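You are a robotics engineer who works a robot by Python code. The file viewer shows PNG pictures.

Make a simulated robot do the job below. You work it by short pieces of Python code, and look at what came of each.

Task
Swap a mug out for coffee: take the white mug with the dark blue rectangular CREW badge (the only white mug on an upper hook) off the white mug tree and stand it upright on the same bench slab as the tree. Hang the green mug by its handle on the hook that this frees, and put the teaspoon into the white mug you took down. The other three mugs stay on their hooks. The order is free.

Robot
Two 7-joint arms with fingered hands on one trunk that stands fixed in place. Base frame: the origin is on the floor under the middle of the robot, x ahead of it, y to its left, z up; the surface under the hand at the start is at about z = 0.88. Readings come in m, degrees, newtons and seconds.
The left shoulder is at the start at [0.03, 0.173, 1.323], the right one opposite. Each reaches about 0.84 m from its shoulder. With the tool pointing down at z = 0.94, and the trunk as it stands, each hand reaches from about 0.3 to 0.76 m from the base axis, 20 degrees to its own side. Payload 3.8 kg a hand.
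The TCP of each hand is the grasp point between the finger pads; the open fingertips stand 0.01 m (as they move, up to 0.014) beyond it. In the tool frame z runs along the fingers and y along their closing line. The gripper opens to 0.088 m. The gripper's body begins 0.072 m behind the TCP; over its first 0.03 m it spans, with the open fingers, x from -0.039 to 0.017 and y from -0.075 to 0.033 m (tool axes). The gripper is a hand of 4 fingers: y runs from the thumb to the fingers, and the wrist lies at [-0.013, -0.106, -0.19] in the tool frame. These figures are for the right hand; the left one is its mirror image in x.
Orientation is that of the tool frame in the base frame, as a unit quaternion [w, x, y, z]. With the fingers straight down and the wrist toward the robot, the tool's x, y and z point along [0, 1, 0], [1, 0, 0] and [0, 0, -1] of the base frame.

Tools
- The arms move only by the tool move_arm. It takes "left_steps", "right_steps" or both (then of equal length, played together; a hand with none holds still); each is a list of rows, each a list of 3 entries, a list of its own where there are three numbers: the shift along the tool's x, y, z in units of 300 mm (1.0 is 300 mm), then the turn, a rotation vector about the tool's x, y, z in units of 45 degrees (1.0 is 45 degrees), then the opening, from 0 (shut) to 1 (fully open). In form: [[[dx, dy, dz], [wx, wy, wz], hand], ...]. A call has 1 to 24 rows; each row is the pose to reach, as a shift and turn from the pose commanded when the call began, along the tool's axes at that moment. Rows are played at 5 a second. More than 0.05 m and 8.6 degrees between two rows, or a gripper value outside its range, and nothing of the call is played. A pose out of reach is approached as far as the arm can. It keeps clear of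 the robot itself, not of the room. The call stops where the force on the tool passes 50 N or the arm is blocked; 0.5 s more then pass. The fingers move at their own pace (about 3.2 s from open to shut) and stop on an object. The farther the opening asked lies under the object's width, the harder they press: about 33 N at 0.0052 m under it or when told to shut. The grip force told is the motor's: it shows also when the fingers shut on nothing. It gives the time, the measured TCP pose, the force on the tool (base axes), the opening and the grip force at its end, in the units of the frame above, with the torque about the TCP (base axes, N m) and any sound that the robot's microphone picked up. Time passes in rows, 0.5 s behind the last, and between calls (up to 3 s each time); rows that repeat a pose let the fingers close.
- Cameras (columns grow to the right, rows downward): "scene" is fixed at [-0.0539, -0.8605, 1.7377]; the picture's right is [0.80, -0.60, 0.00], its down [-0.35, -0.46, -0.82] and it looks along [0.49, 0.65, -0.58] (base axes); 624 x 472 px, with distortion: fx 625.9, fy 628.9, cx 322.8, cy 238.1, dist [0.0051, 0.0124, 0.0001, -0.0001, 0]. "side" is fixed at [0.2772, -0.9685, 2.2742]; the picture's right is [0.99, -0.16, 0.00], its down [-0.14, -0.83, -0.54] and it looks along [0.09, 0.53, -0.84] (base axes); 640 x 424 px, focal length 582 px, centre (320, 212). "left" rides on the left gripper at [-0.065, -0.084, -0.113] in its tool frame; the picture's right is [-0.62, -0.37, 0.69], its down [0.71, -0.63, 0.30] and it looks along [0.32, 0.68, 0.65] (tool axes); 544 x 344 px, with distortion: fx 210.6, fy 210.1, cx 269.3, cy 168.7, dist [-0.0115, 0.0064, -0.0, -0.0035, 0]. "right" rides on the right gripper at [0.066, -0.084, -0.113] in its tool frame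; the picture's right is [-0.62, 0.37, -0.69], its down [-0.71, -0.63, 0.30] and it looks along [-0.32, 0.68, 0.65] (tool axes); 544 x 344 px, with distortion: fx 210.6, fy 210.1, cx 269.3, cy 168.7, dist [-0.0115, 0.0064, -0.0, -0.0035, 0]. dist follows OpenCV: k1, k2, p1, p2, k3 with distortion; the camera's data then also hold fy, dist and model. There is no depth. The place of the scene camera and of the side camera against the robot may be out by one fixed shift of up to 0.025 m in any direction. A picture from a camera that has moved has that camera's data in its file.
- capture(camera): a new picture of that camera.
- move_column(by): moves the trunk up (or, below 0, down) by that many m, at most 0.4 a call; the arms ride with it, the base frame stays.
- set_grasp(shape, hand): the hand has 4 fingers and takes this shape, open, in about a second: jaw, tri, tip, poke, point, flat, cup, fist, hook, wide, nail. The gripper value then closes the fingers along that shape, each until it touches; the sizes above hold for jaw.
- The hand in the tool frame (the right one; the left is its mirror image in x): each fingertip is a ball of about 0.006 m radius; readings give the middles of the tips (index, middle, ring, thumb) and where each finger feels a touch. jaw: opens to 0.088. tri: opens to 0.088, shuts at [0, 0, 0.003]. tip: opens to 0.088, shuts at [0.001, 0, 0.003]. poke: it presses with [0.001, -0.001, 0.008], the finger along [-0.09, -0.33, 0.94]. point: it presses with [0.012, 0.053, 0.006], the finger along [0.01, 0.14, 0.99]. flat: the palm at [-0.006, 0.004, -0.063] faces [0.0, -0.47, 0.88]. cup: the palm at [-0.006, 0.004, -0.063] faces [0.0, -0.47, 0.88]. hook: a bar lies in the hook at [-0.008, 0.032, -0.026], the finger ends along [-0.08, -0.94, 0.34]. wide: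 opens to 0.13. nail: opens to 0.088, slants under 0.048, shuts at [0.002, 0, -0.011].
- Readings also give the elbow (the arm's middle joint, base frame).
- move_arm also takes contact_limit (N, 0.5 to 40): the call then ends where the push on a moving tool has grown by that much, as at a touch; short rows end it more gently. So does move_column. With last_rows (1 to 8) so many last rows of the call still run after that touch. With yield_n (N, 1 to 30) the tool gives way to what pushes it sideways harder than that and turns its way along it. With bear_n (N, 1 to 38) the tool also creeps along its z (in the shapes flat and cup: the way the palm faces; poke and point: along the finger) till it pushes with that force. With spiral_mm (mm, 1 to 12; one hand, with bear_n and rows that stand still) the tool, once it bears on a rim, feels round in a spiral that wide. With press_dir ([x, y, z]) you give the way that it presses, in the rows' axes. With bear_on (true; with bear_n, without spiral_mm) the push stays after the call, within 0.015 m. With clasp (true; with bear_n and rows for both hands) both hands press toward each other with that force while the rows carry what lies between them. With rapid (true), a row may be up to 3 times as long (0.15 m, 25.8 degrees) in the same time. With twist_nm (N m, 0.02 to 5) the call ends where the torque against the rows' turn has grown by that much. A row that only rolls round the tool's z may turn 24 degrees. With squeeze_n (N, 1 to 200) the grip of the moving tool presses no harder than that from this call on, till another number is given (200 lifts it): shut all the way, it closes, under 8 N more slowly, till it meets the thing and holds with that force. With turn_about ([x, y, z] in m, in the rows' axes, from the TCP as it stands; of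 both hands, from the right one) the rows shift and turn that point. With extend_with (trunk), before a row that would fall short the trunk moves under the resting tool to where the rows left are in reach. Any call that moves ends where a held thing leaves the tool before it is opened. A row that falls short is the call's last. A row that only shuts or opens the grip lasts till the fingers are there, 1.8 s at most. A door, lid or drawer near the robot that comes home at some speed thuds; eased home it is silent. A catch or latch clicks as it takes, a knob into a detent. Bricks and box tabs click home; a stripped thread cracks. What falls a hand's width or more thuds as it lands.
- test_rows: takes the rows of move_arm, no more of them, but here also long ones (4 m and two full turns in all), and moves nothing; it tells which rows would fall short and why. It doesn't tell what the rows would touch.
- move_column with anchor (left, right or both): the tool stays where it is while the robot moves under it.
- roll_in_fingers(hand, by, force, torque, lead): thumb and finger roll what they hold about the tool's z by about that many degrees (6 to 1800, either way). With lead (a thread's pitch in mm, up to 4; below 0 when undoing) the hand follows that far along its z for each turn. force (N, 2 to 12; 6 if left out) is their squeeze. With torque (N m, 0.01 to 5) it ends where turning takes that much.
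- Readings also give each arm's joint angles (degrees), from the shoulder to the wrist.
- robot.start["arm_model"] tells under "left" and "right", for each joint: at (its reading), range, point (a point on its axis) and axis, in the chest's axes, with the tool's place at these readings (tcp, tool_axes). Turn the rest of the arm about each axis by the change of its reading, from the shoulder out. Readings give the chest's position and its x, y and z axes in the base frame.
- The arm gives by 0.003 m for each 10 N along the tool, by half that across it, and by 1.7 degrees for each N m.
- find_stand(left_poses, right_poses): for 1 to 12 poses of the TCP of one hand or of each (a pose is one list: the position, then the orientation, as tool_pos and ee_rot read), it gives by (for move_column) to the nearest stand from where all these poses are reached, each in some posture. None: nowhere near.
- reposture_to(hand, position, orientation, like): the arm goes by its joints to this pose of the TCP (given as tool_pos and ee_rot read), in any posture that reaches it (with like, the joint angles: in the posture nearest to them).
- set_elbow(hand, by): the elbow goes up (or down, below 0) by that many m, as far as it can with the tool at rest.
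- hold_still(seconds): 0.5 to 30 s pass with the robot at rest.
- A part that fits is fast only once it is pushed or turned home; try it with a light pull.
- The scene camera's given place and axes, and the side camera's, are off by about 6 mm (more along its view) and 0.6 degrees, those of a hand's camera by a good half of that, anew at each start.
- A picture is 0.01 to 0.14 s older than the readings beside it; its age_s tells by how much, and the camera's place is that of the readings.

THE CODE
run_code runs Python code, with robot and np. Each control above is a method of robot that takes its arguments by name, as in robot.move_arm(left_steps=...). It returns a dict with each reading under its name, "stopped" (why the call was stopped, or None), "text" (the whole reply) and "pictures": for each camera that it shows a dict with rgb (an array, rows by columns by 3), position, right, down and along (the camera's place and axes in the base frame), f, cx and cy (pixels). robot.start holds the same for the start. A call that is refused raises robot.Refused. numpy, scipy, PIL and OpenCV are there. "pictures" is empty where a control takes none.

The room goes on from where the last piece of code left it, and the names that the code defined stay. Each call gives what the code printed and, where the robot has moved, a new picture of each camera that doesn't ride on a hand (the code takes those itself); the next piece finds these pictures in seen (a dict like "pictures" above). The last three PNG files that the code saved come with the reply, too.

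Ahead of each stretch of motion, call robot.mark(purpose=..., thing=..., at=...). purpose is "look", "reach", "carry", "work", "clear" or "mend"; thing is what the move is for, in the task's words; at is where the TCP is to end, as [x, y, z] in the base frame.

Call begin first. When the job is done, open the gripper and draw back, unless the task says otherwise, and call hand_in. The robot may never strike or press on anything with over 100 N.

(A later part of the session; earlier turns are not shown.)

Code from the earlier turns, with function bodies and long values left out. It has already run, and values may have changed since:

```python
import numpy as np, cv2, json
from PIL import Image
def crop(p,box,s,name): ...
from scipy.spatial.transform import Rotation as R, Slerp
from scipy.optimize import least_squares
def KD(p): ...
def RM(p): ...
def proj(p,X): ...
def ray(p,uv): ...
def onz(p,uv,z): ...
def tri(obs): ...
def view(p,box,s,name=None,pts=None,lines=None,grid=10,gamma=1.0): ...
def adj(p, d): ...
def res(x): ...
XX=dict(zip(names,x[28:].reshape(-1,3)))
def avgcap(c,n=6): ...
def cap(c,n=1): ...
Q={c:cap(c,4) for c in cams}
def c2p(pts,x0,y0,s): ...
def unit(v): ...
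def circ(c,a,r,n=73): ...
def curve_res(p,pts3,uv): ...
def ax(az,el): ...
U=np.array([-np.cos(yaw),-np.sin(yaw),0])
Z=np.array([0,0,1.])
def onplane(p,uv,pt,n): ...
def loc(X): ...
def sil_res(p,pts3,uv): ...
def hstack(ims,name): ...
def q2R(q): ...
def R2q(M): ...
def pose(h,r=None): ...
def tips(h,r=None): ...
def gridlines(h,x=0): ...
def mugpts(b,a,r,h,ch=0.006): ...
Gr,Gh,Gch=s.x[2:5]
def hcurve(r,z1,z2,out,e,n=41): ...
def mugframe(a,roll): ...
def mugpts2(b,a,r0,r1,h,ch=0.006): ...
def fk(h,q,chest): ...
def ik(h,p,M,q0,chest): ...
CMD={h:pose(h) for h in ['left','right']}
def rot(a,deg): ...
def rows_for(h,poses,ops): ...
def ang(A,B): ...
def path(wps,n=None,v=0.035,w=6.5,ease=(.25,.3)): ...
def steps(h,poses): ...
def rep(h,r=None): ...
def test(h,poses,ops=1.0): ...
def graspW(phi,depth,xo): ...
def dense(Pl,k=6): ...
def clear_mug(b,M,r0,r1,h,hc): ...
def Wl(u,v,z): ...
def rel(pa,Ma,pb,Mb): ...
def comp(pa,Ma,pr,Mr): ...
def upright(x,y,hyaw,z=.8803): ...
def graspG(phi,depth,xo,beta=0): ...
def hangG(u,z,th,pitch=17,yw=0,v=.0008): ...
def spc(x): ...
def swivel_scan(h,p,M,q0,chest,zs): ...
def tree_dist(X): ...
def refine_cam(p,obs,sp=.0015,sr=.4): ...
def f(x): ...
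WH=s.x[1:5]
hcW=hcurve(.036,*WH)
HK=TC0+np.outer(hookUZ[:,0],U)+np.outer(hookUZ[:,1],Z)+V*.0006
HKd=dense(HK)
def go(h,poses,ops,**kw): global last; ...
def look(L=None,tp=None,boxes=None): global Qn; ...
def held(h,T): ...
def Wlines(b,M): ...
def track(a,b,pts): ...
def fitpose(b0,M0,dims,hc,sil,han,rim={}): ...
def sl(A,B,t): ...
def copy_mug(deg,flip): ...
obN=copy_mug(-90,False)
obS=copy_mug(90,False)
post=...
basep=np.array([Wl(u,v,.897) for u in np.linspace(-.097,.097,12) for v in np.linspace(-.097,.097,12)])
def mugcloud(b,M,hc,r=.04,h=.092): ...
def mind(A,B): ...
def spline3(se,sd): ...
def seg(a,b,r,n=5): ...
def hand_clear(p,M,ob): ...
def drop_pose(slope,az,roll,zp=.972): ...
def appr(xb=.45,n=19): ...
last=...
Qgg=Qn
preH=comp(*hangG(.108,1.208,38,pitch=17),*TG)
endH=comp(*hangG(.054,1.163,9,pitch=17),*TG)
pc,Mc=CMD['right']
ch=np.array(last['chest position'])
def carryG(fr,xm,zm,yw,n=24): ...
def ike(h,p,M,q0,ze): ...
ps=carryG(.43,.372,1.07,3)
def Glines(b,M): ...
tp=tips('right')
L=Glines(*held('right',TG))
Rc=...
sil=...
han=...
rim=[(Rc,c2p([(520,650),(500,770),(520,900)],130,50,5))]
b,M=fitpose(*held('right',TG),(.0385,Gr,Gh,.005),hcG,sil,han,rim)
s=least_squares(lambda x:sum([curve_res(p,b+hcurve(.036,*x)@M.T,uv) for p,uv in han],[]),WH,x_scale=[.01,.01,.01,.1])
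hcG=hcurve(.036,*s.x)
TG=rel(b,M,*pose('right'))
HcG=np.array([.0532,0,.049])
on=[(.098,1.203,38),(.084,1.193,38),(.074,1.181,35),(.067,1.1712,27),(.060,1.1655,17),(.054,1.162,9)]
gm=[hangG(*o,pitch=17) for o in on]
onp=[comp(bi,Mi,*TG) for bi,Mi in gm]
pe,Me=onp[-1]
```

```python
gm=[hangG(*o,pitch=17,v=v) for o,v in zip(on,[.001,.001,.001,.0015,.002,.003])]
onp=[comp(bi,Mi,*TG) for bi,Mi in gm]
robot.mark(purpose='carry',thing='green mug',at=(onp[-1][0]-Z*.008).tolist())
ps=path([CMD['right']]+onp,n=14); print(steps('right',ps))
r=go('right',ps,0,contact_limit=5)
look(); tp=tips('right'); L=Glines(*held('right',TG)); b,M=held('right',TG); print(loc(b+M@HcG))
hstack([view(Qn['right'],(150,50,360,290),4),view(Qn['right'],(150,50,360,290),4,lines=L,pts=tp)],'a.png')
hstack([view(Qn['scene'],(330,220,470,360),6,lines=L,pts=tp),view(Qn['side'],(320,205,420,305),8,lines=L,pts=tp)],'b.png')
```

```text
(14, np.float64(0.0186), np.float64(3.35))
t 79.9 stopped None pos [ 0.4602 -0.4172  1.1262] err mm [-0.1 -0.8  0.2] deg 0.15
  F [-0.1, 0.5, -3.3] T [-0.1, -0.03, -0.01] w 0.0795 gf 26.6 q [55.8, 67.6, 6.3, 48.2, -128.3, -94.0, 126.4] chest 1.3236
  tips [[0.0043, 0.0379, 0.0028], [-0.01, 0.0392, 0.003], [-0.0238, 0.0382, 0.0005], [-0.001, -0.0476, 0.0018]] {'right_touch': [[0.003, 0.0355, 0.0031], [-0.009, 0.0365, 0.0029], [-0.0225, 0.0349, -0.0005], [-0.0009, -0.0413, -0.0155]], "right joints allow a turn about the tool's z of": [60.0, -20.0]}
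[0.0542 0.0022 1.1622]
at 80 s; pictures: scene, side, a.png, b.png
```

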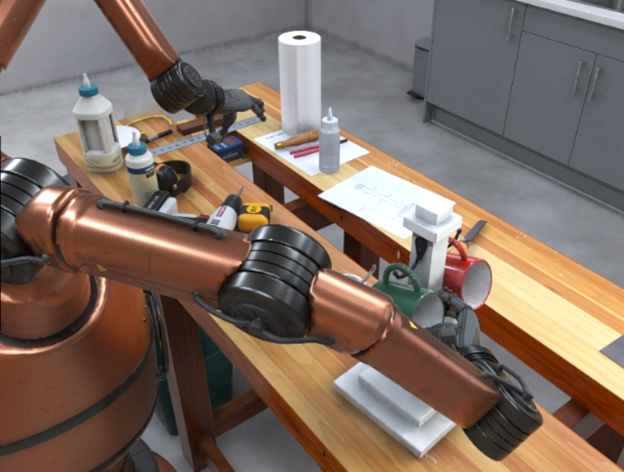

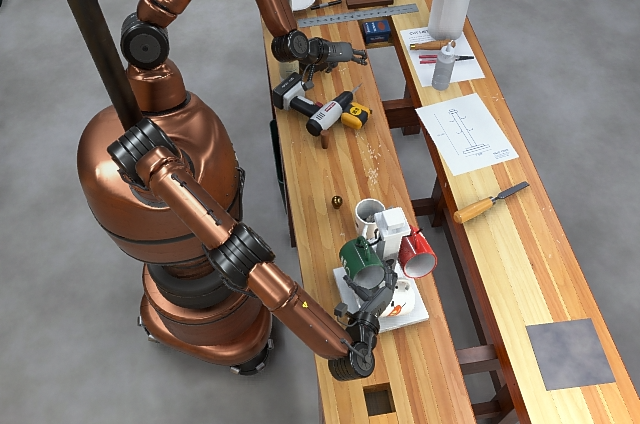

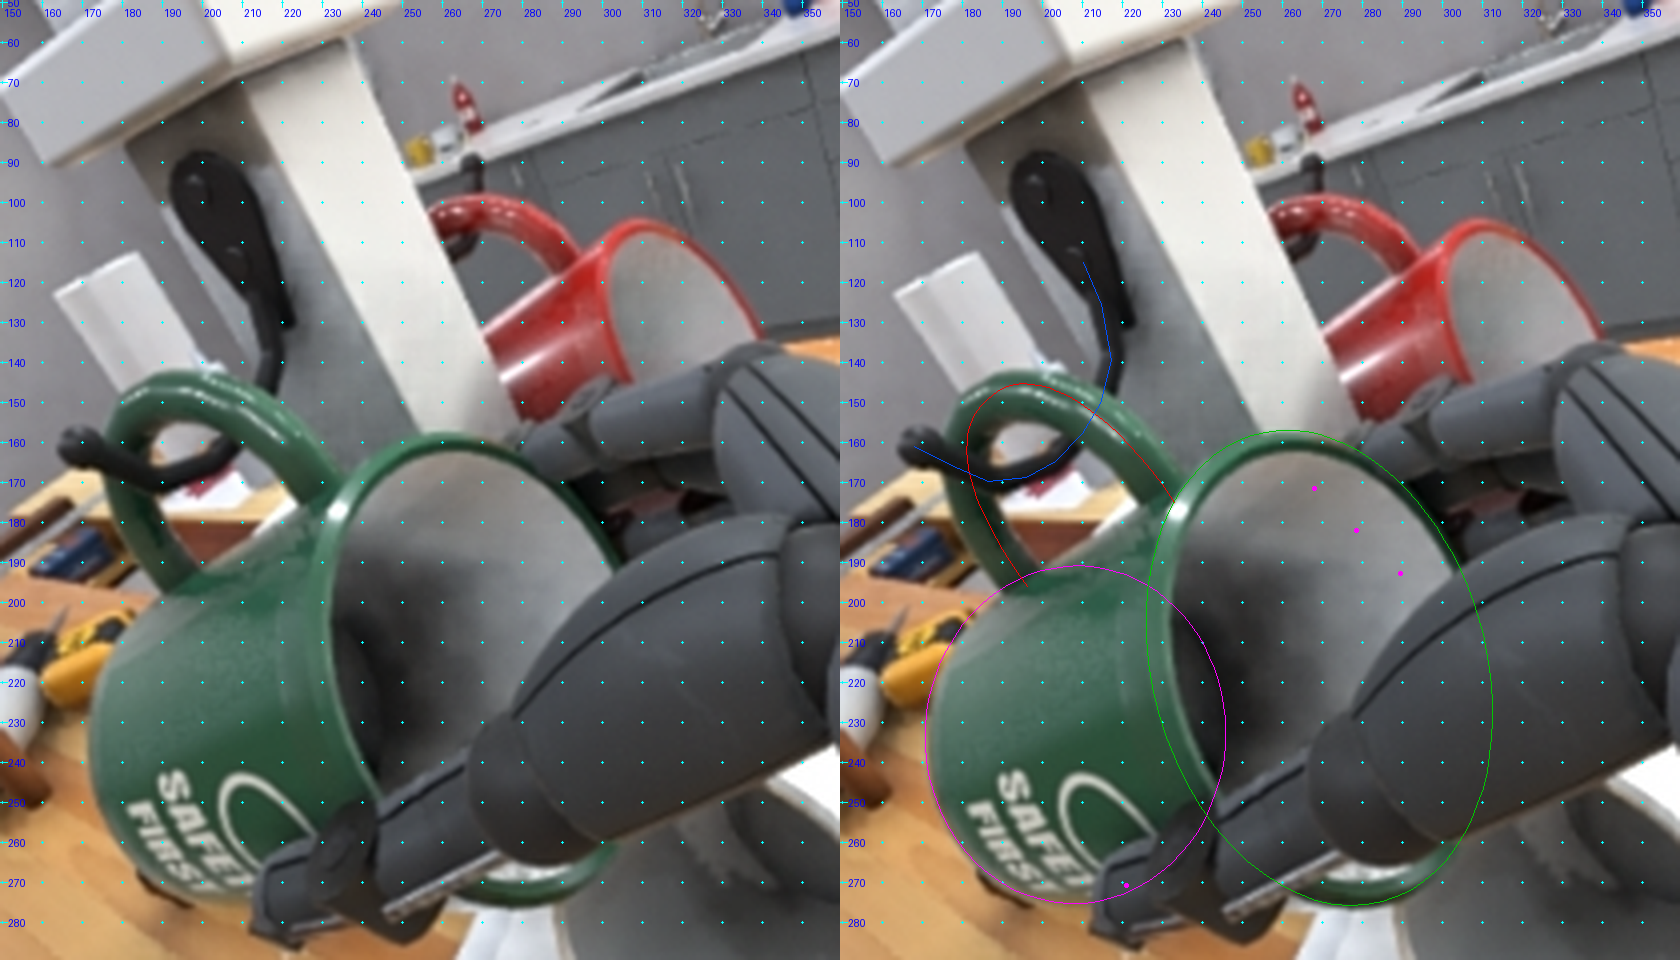

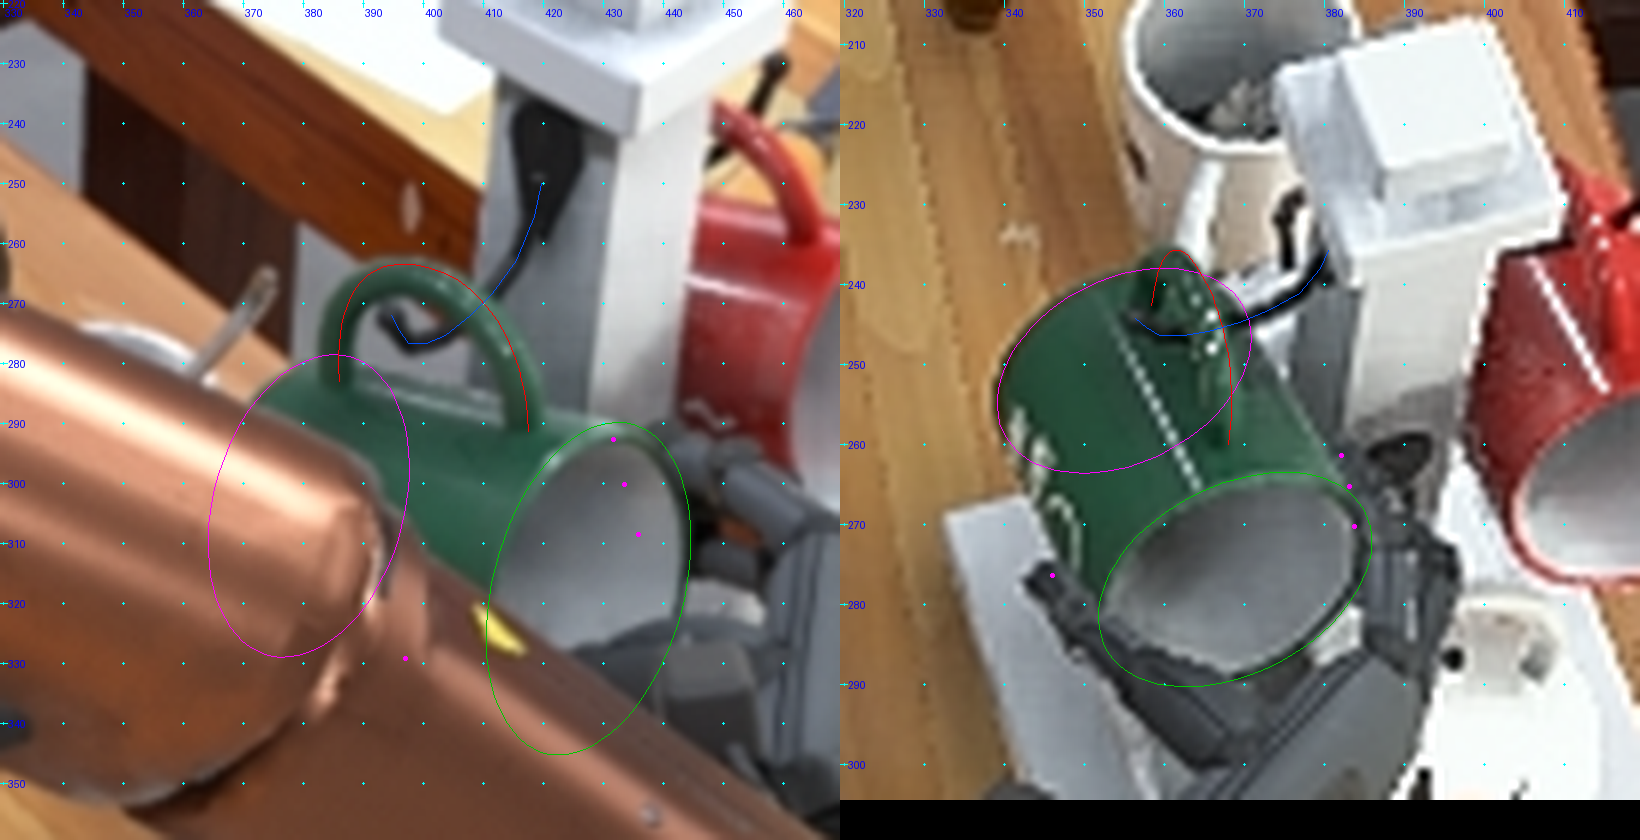

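```python
pe,Me=CMD['right']
ps=[(pe-Z*d-U*min(d*.3,.0018),Me) for d in [.002,.004,.0055,.007,.008,.009,.010]]
r=go('right',ps,0,contact_limit=2.5)
look(); tp=tips('right'); b,M=held('right',TG); print(loc(b+M@HcG)); L=Glines(b,M)
hstack([view(Qn['right'],(150,90,360,290),4),view(Qn['scene'],(350,230,470,360),6)],'a.png')
p,Mt=pose('right')
for w in [.052,.056]:
    f_=p+np.array([[x,y,z] for x in (.005,-.01,-.024) for y,z in ((w,0),(w-.001,-.015),(w-.006,-.032),(.033,-.06))])@Mt.T
    print(w,mind(f_,obS),mind(f_,[XX['tipS']]),loc(f_[[0,4,8]]))
```

```text
t 81.6 stopped None pos [ 0.4629 -0.4158  1.117 ] err mm [0.8 0.4 1. ] deg 0.15
  F [0.2, 0.7, -1.7] T [-0.09, -0.08, -0.02] w 0.0799 gf 26.8 q [55.6, 69.4, 6.1, 46.1, -128.1, -94.3, 126.5] chest 1.3237
  tips [[0.0043, 0.0379, 0.0028], [-0.0096, 0.04, 0.0046], [-0.024, 0.0367, -0.0004], [-0.0001, -0.047, 0.0021]] {'right_touch': [[0.0041, 0.0355, 0.0031], [-0.009, 0.0367, 0.0042], [-0.0223, 0.0337, 0.0001], [0.0006, -0.0411, -0.0162]], "right joints allow a turn about the tool's z of": [60.0, -20.0]}
[0.0513 0.0033 1.153 ]
0.052 0.02 0.027 [[ 0.0051 -0.0308  1.1255]
 [ 0.0038 -0.0345  1.111 ]
 [ 0.0027 -0.0379  1.0974]]
0.056 0.02 0.027 [[ 0.0011 -0.0306  1.1257]
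 [-0.0001 -0.0342  1.1112]
 [-0.0013 -0.0376  1.0977]]
at 82 s; pictures: scene, side, a.png
```

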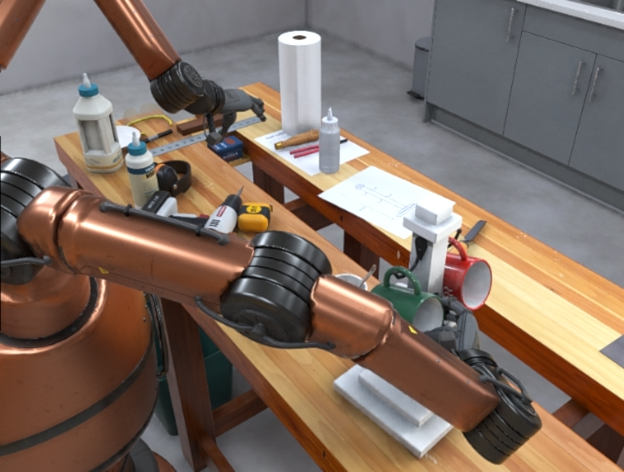

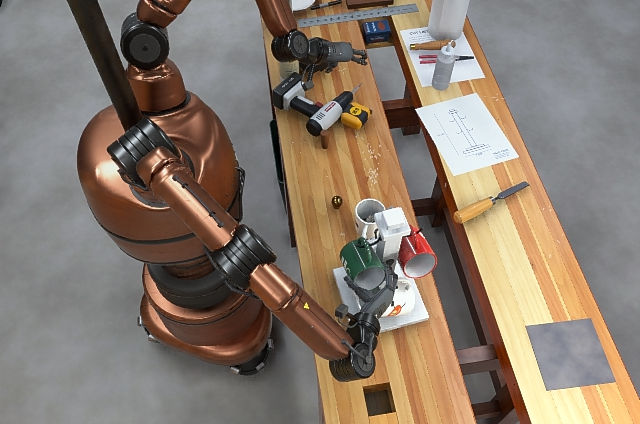

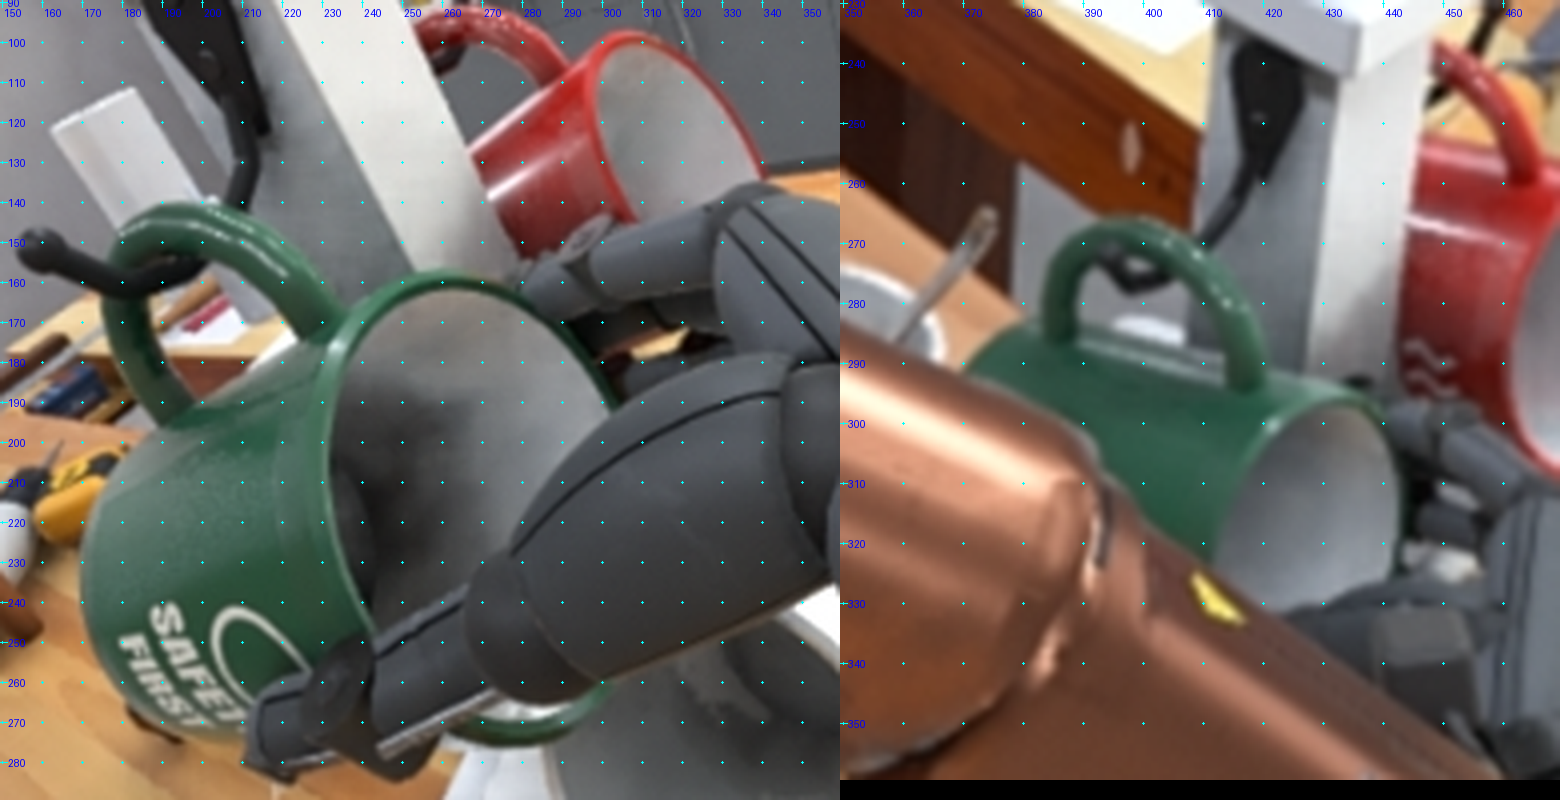

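```python
pe,Me=CMD['right']
fin=(np.array([.35,-.50,1.30]),rot([1,0,0],-20)@Me)
robot.mark(purpose='clear',thing='green mug',at=fin[0].tolist())
r=go('right',[(pe,Me)],.79)
if not any(r.get('right_touch') or []) and r['right_fingertips'][3][1]<-.053:
    ps=path([(pe,Me),(pe-Me[:,2]*.038+Z*.004,Me),(pe-Me[:,2]*.058+Z*.06+U*.025,sl(Me,fin[1],.4)),fin],n=16)
    bG,MG=held('right',TG); gcl=mugcloud(bG,MG,hcG)
    print(steps('right',ps),[mind(p+np.array(r['right_fingertips'])@M.T,np.vstack([gcl,obS])) for p,M in ps])
    r=go('right',ps,np.r_[[.79]*7,np.linspace(.85,1,4),[1]*5])
look()
view(Qn['scene'],(300,190,510,465),4,'a.png',grid=0)
view(Qn['side'],(320,185,450,345),7,'b.png',grid=0)
view(Qn['right'],(0,0,400,344),3,'c.png',grid=0)
```

```text
t 82.9 stopped None pos [ 0.4631 -0.4158  1.1168] err mm [1.  0.4 0.8] deg 0.26
  F [0.8, 0.6, -0.4] T [-0.03, 0.0, 0.01] w 0.1025 gf 0.0 q [55.6, 69.4, 6.1, 46.1, -128.1, -94.2, 126.2] chest 1.3237
  tips [[0.0046, 0.0569, -0.0024], [-0.0096, 0.0573, -0.0017], [-0.0231, 0.0581, -0.0037], [0.0023, -0.0567, -0.0031]] {'left_mean force': [-0.1, -0.18, 0.1], 'right_mean force': [0.0, 0.14, -0.25], "right joints allow a turn about the tool's z of": [60.0, -20.0]}
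(16, np.float64(0.0237), np.float64(3.21)) [np.float64(0.02), np.float64(0.017), np.float64(0.024), np.float64(0.034), np.float64(0.044), np.float64(0.055), np.float64(0.066), np.float64(0.077), np.float64(0.088), np.float64(0.101), np.float64(0.115), np.float64(0.129), np.float64(0.141), np.float64(0.15), np.float64(0.157), np.float64(0.159)]
t 86.6 stopped None pos [ 0.3497 -0.5001  1.3009] err mm [-0.3 -0.1  0.9] deg 0.24
  F [0.0, -0.3, -0.8] T [0.02, -0.01, 0.01] w 0.1301 gf 0.1 q [63.3, 35.0, 3.2, 62.2, -137.3, -99.9, 123.8] chest 1.3242
  tips [[0.0048, 0.0696, -0.0121], [-0.0099, 0.0704, -0.0107], [-0.0232, 0.0708, -0.0139], [-0.0006, -0.0709, -0.013]] {"right joints allow a turn about the tool's z of": [60.0, -30.0]}
at 87 s; pictures: scene, side, a.png, b.png, c.png
```

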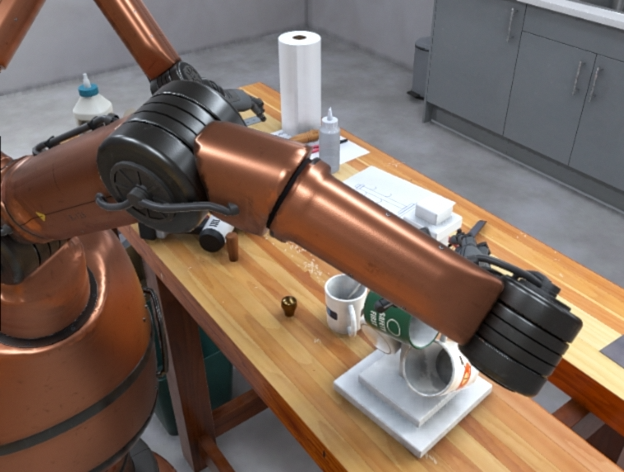

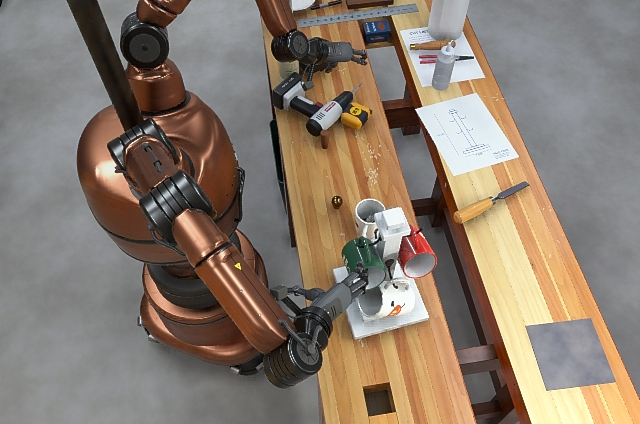

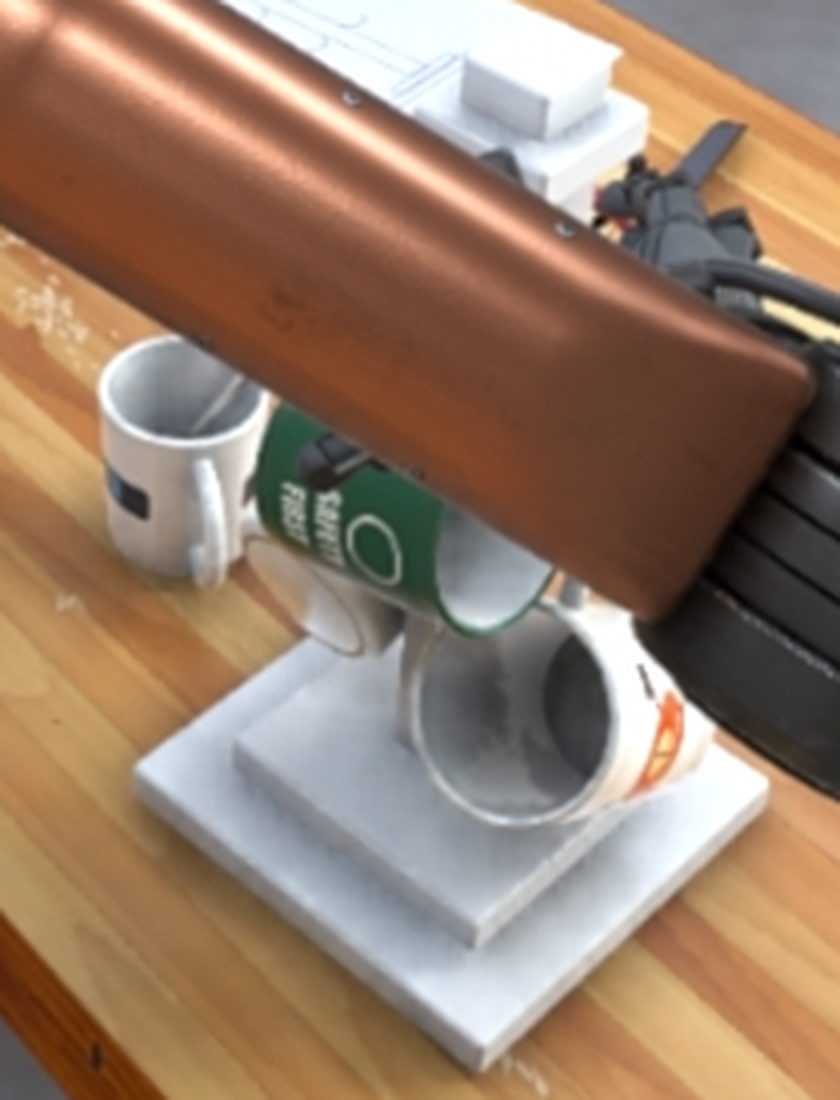

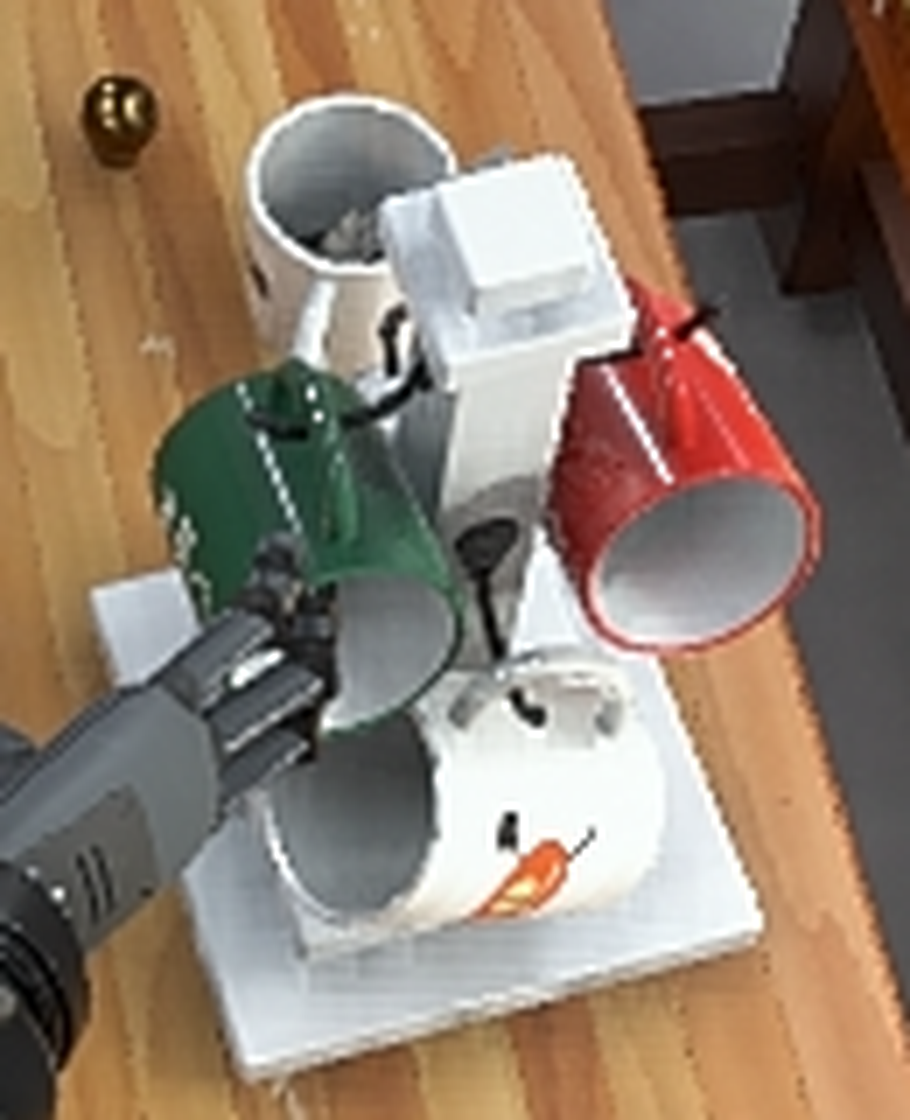

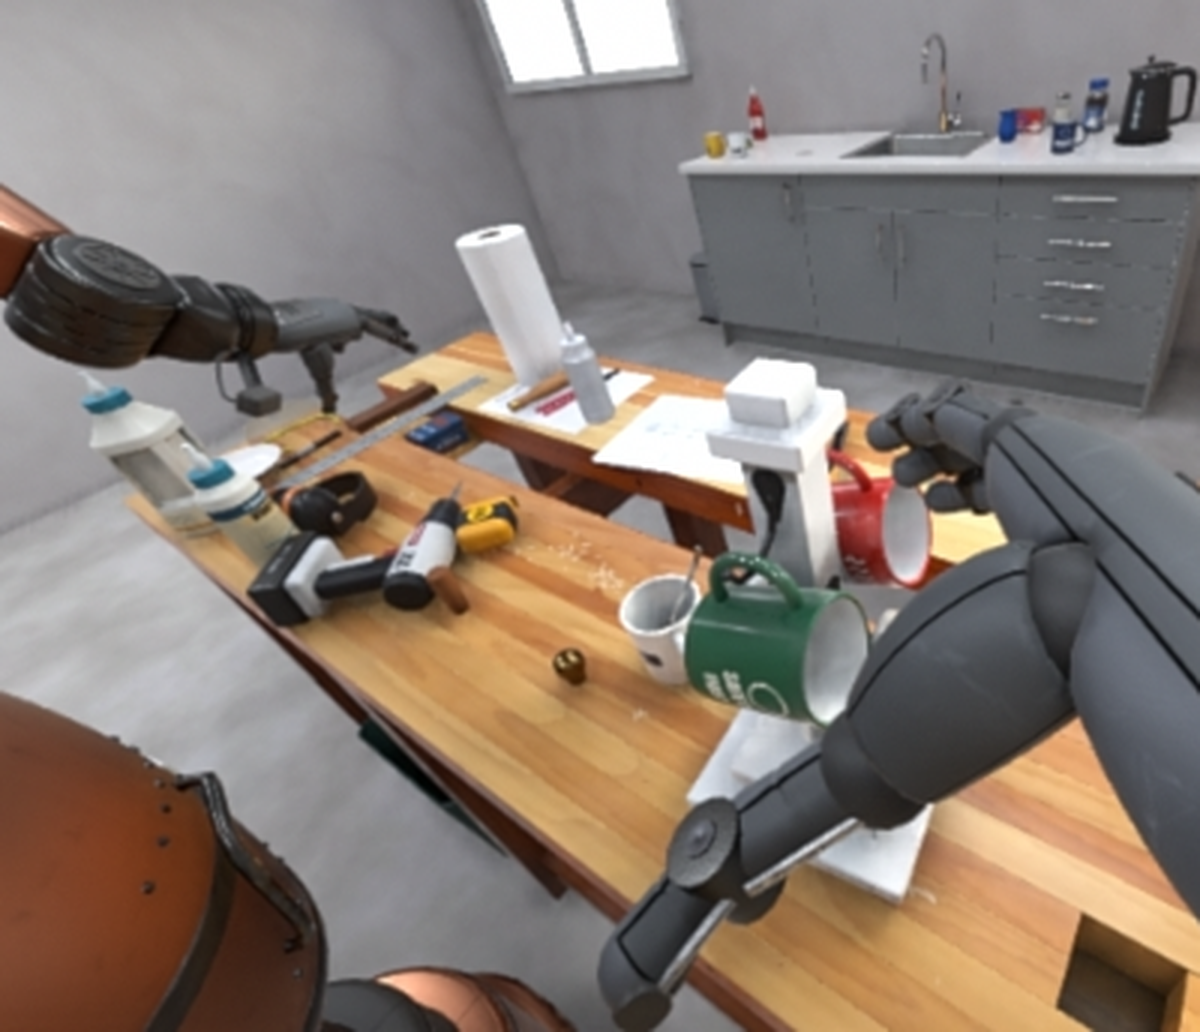

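```python
Qb=Qn; look()
print('green swing px',track(Qb['scene'],Qn['scene'],[(374,318),(393,327)]))
print('tree base/cap, knob, tools px',track(Q['side'],Qn['side'],[(333,269),(355,337),(428,317),(383,236),(336,201),(315,127),(358,117),(288,42),(445,65),(470,211)]).round(1).tolist())
d=np.abs(Qn['side']['rgb'].astype(int)-Q['side']['rgb']).sum(2); Image.fromarray(np.clip(d*2,0,255).astype(np.uint8)).resize((1280,848)).save('a.png')
view(Qn['right'],(195,110,320,250),7,'b.png',grid=0)
```

```text
green swing px [[ 0.0017 -0.0061]
 [-0.0005 -0.0061]]
tree base/cap, knob, tools px [[60.599998474121094, -3.5], [0.0, -0.10000000149011612], [-0.0, -0.0], [-0.10000000149011612, -0.0], [0.0, 0.0], [-10.100000381469727, -14.699999809265137], [-0.0, 0.0], [-20.700000762939453, -50.20000076293945], [-0.0, -0.0], [-0.10000000149011612, 0.10000000149011612]]
at 87 s; pictures: a.png, b.png
```

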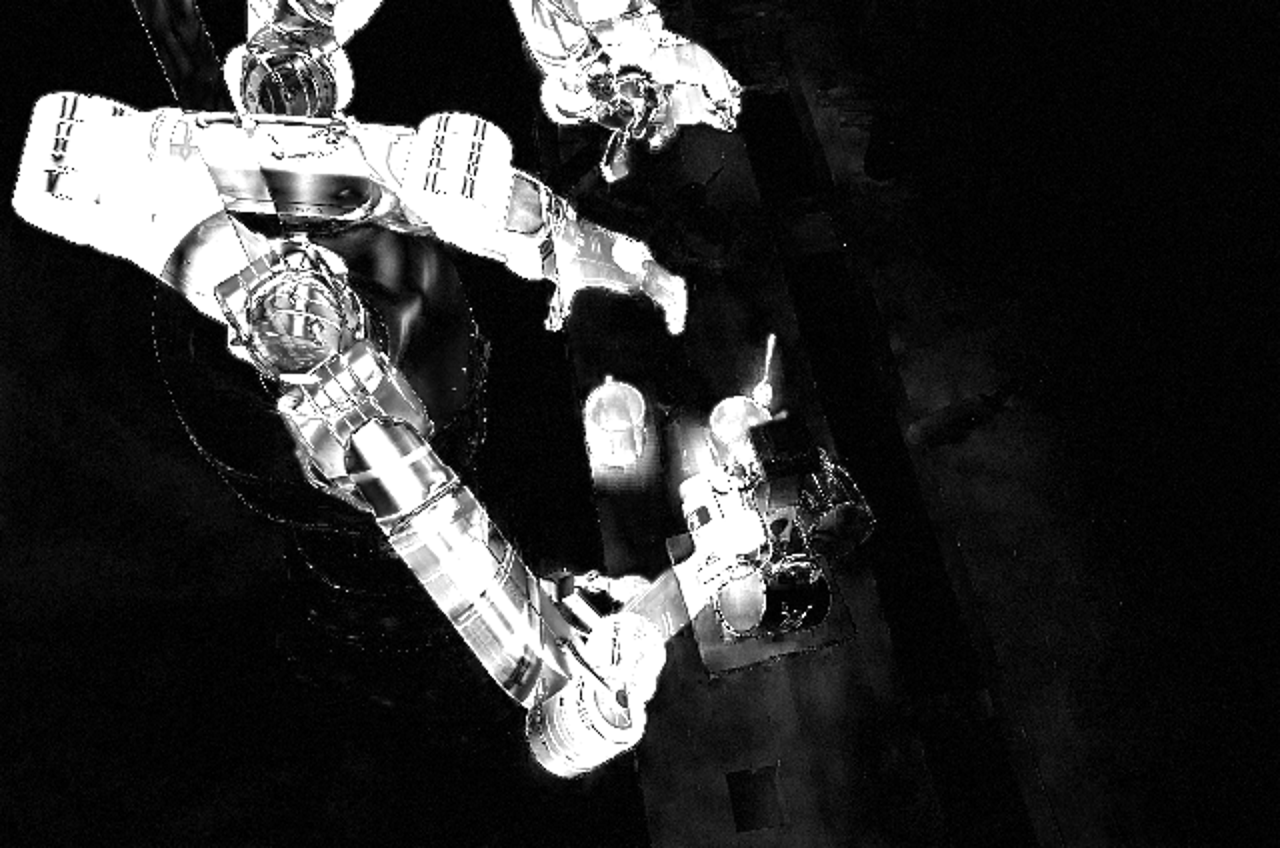

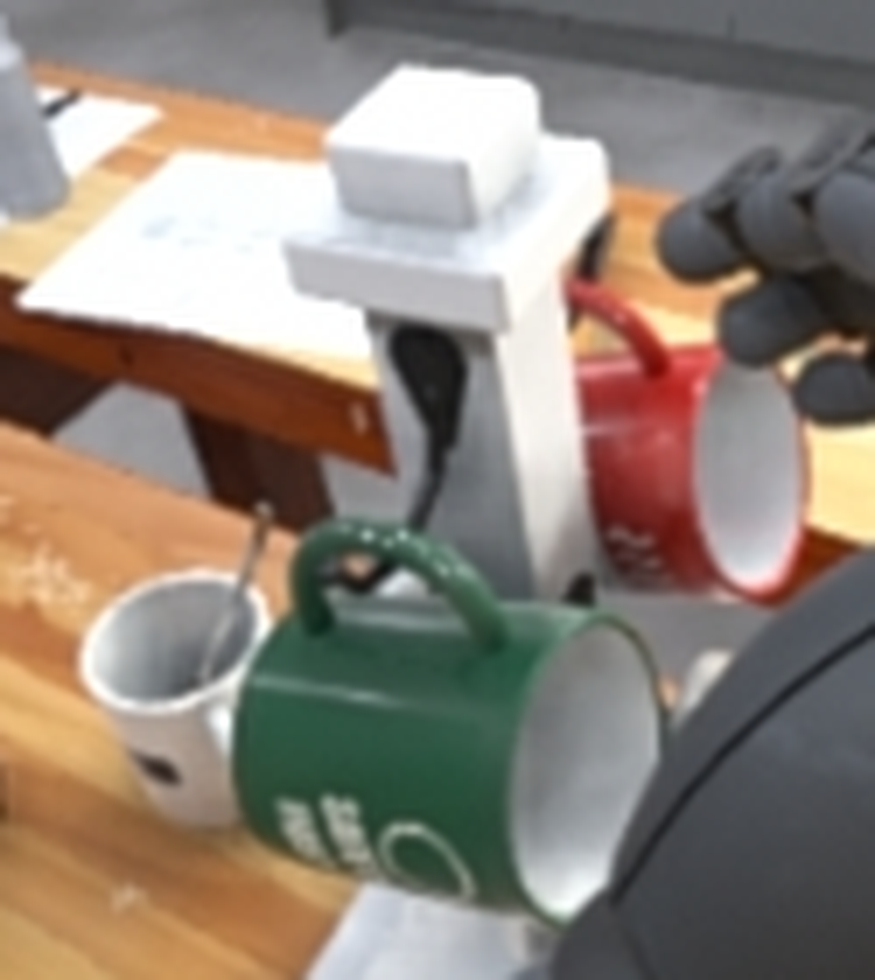

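Request:
hand_in()

```text
Handed in.
```

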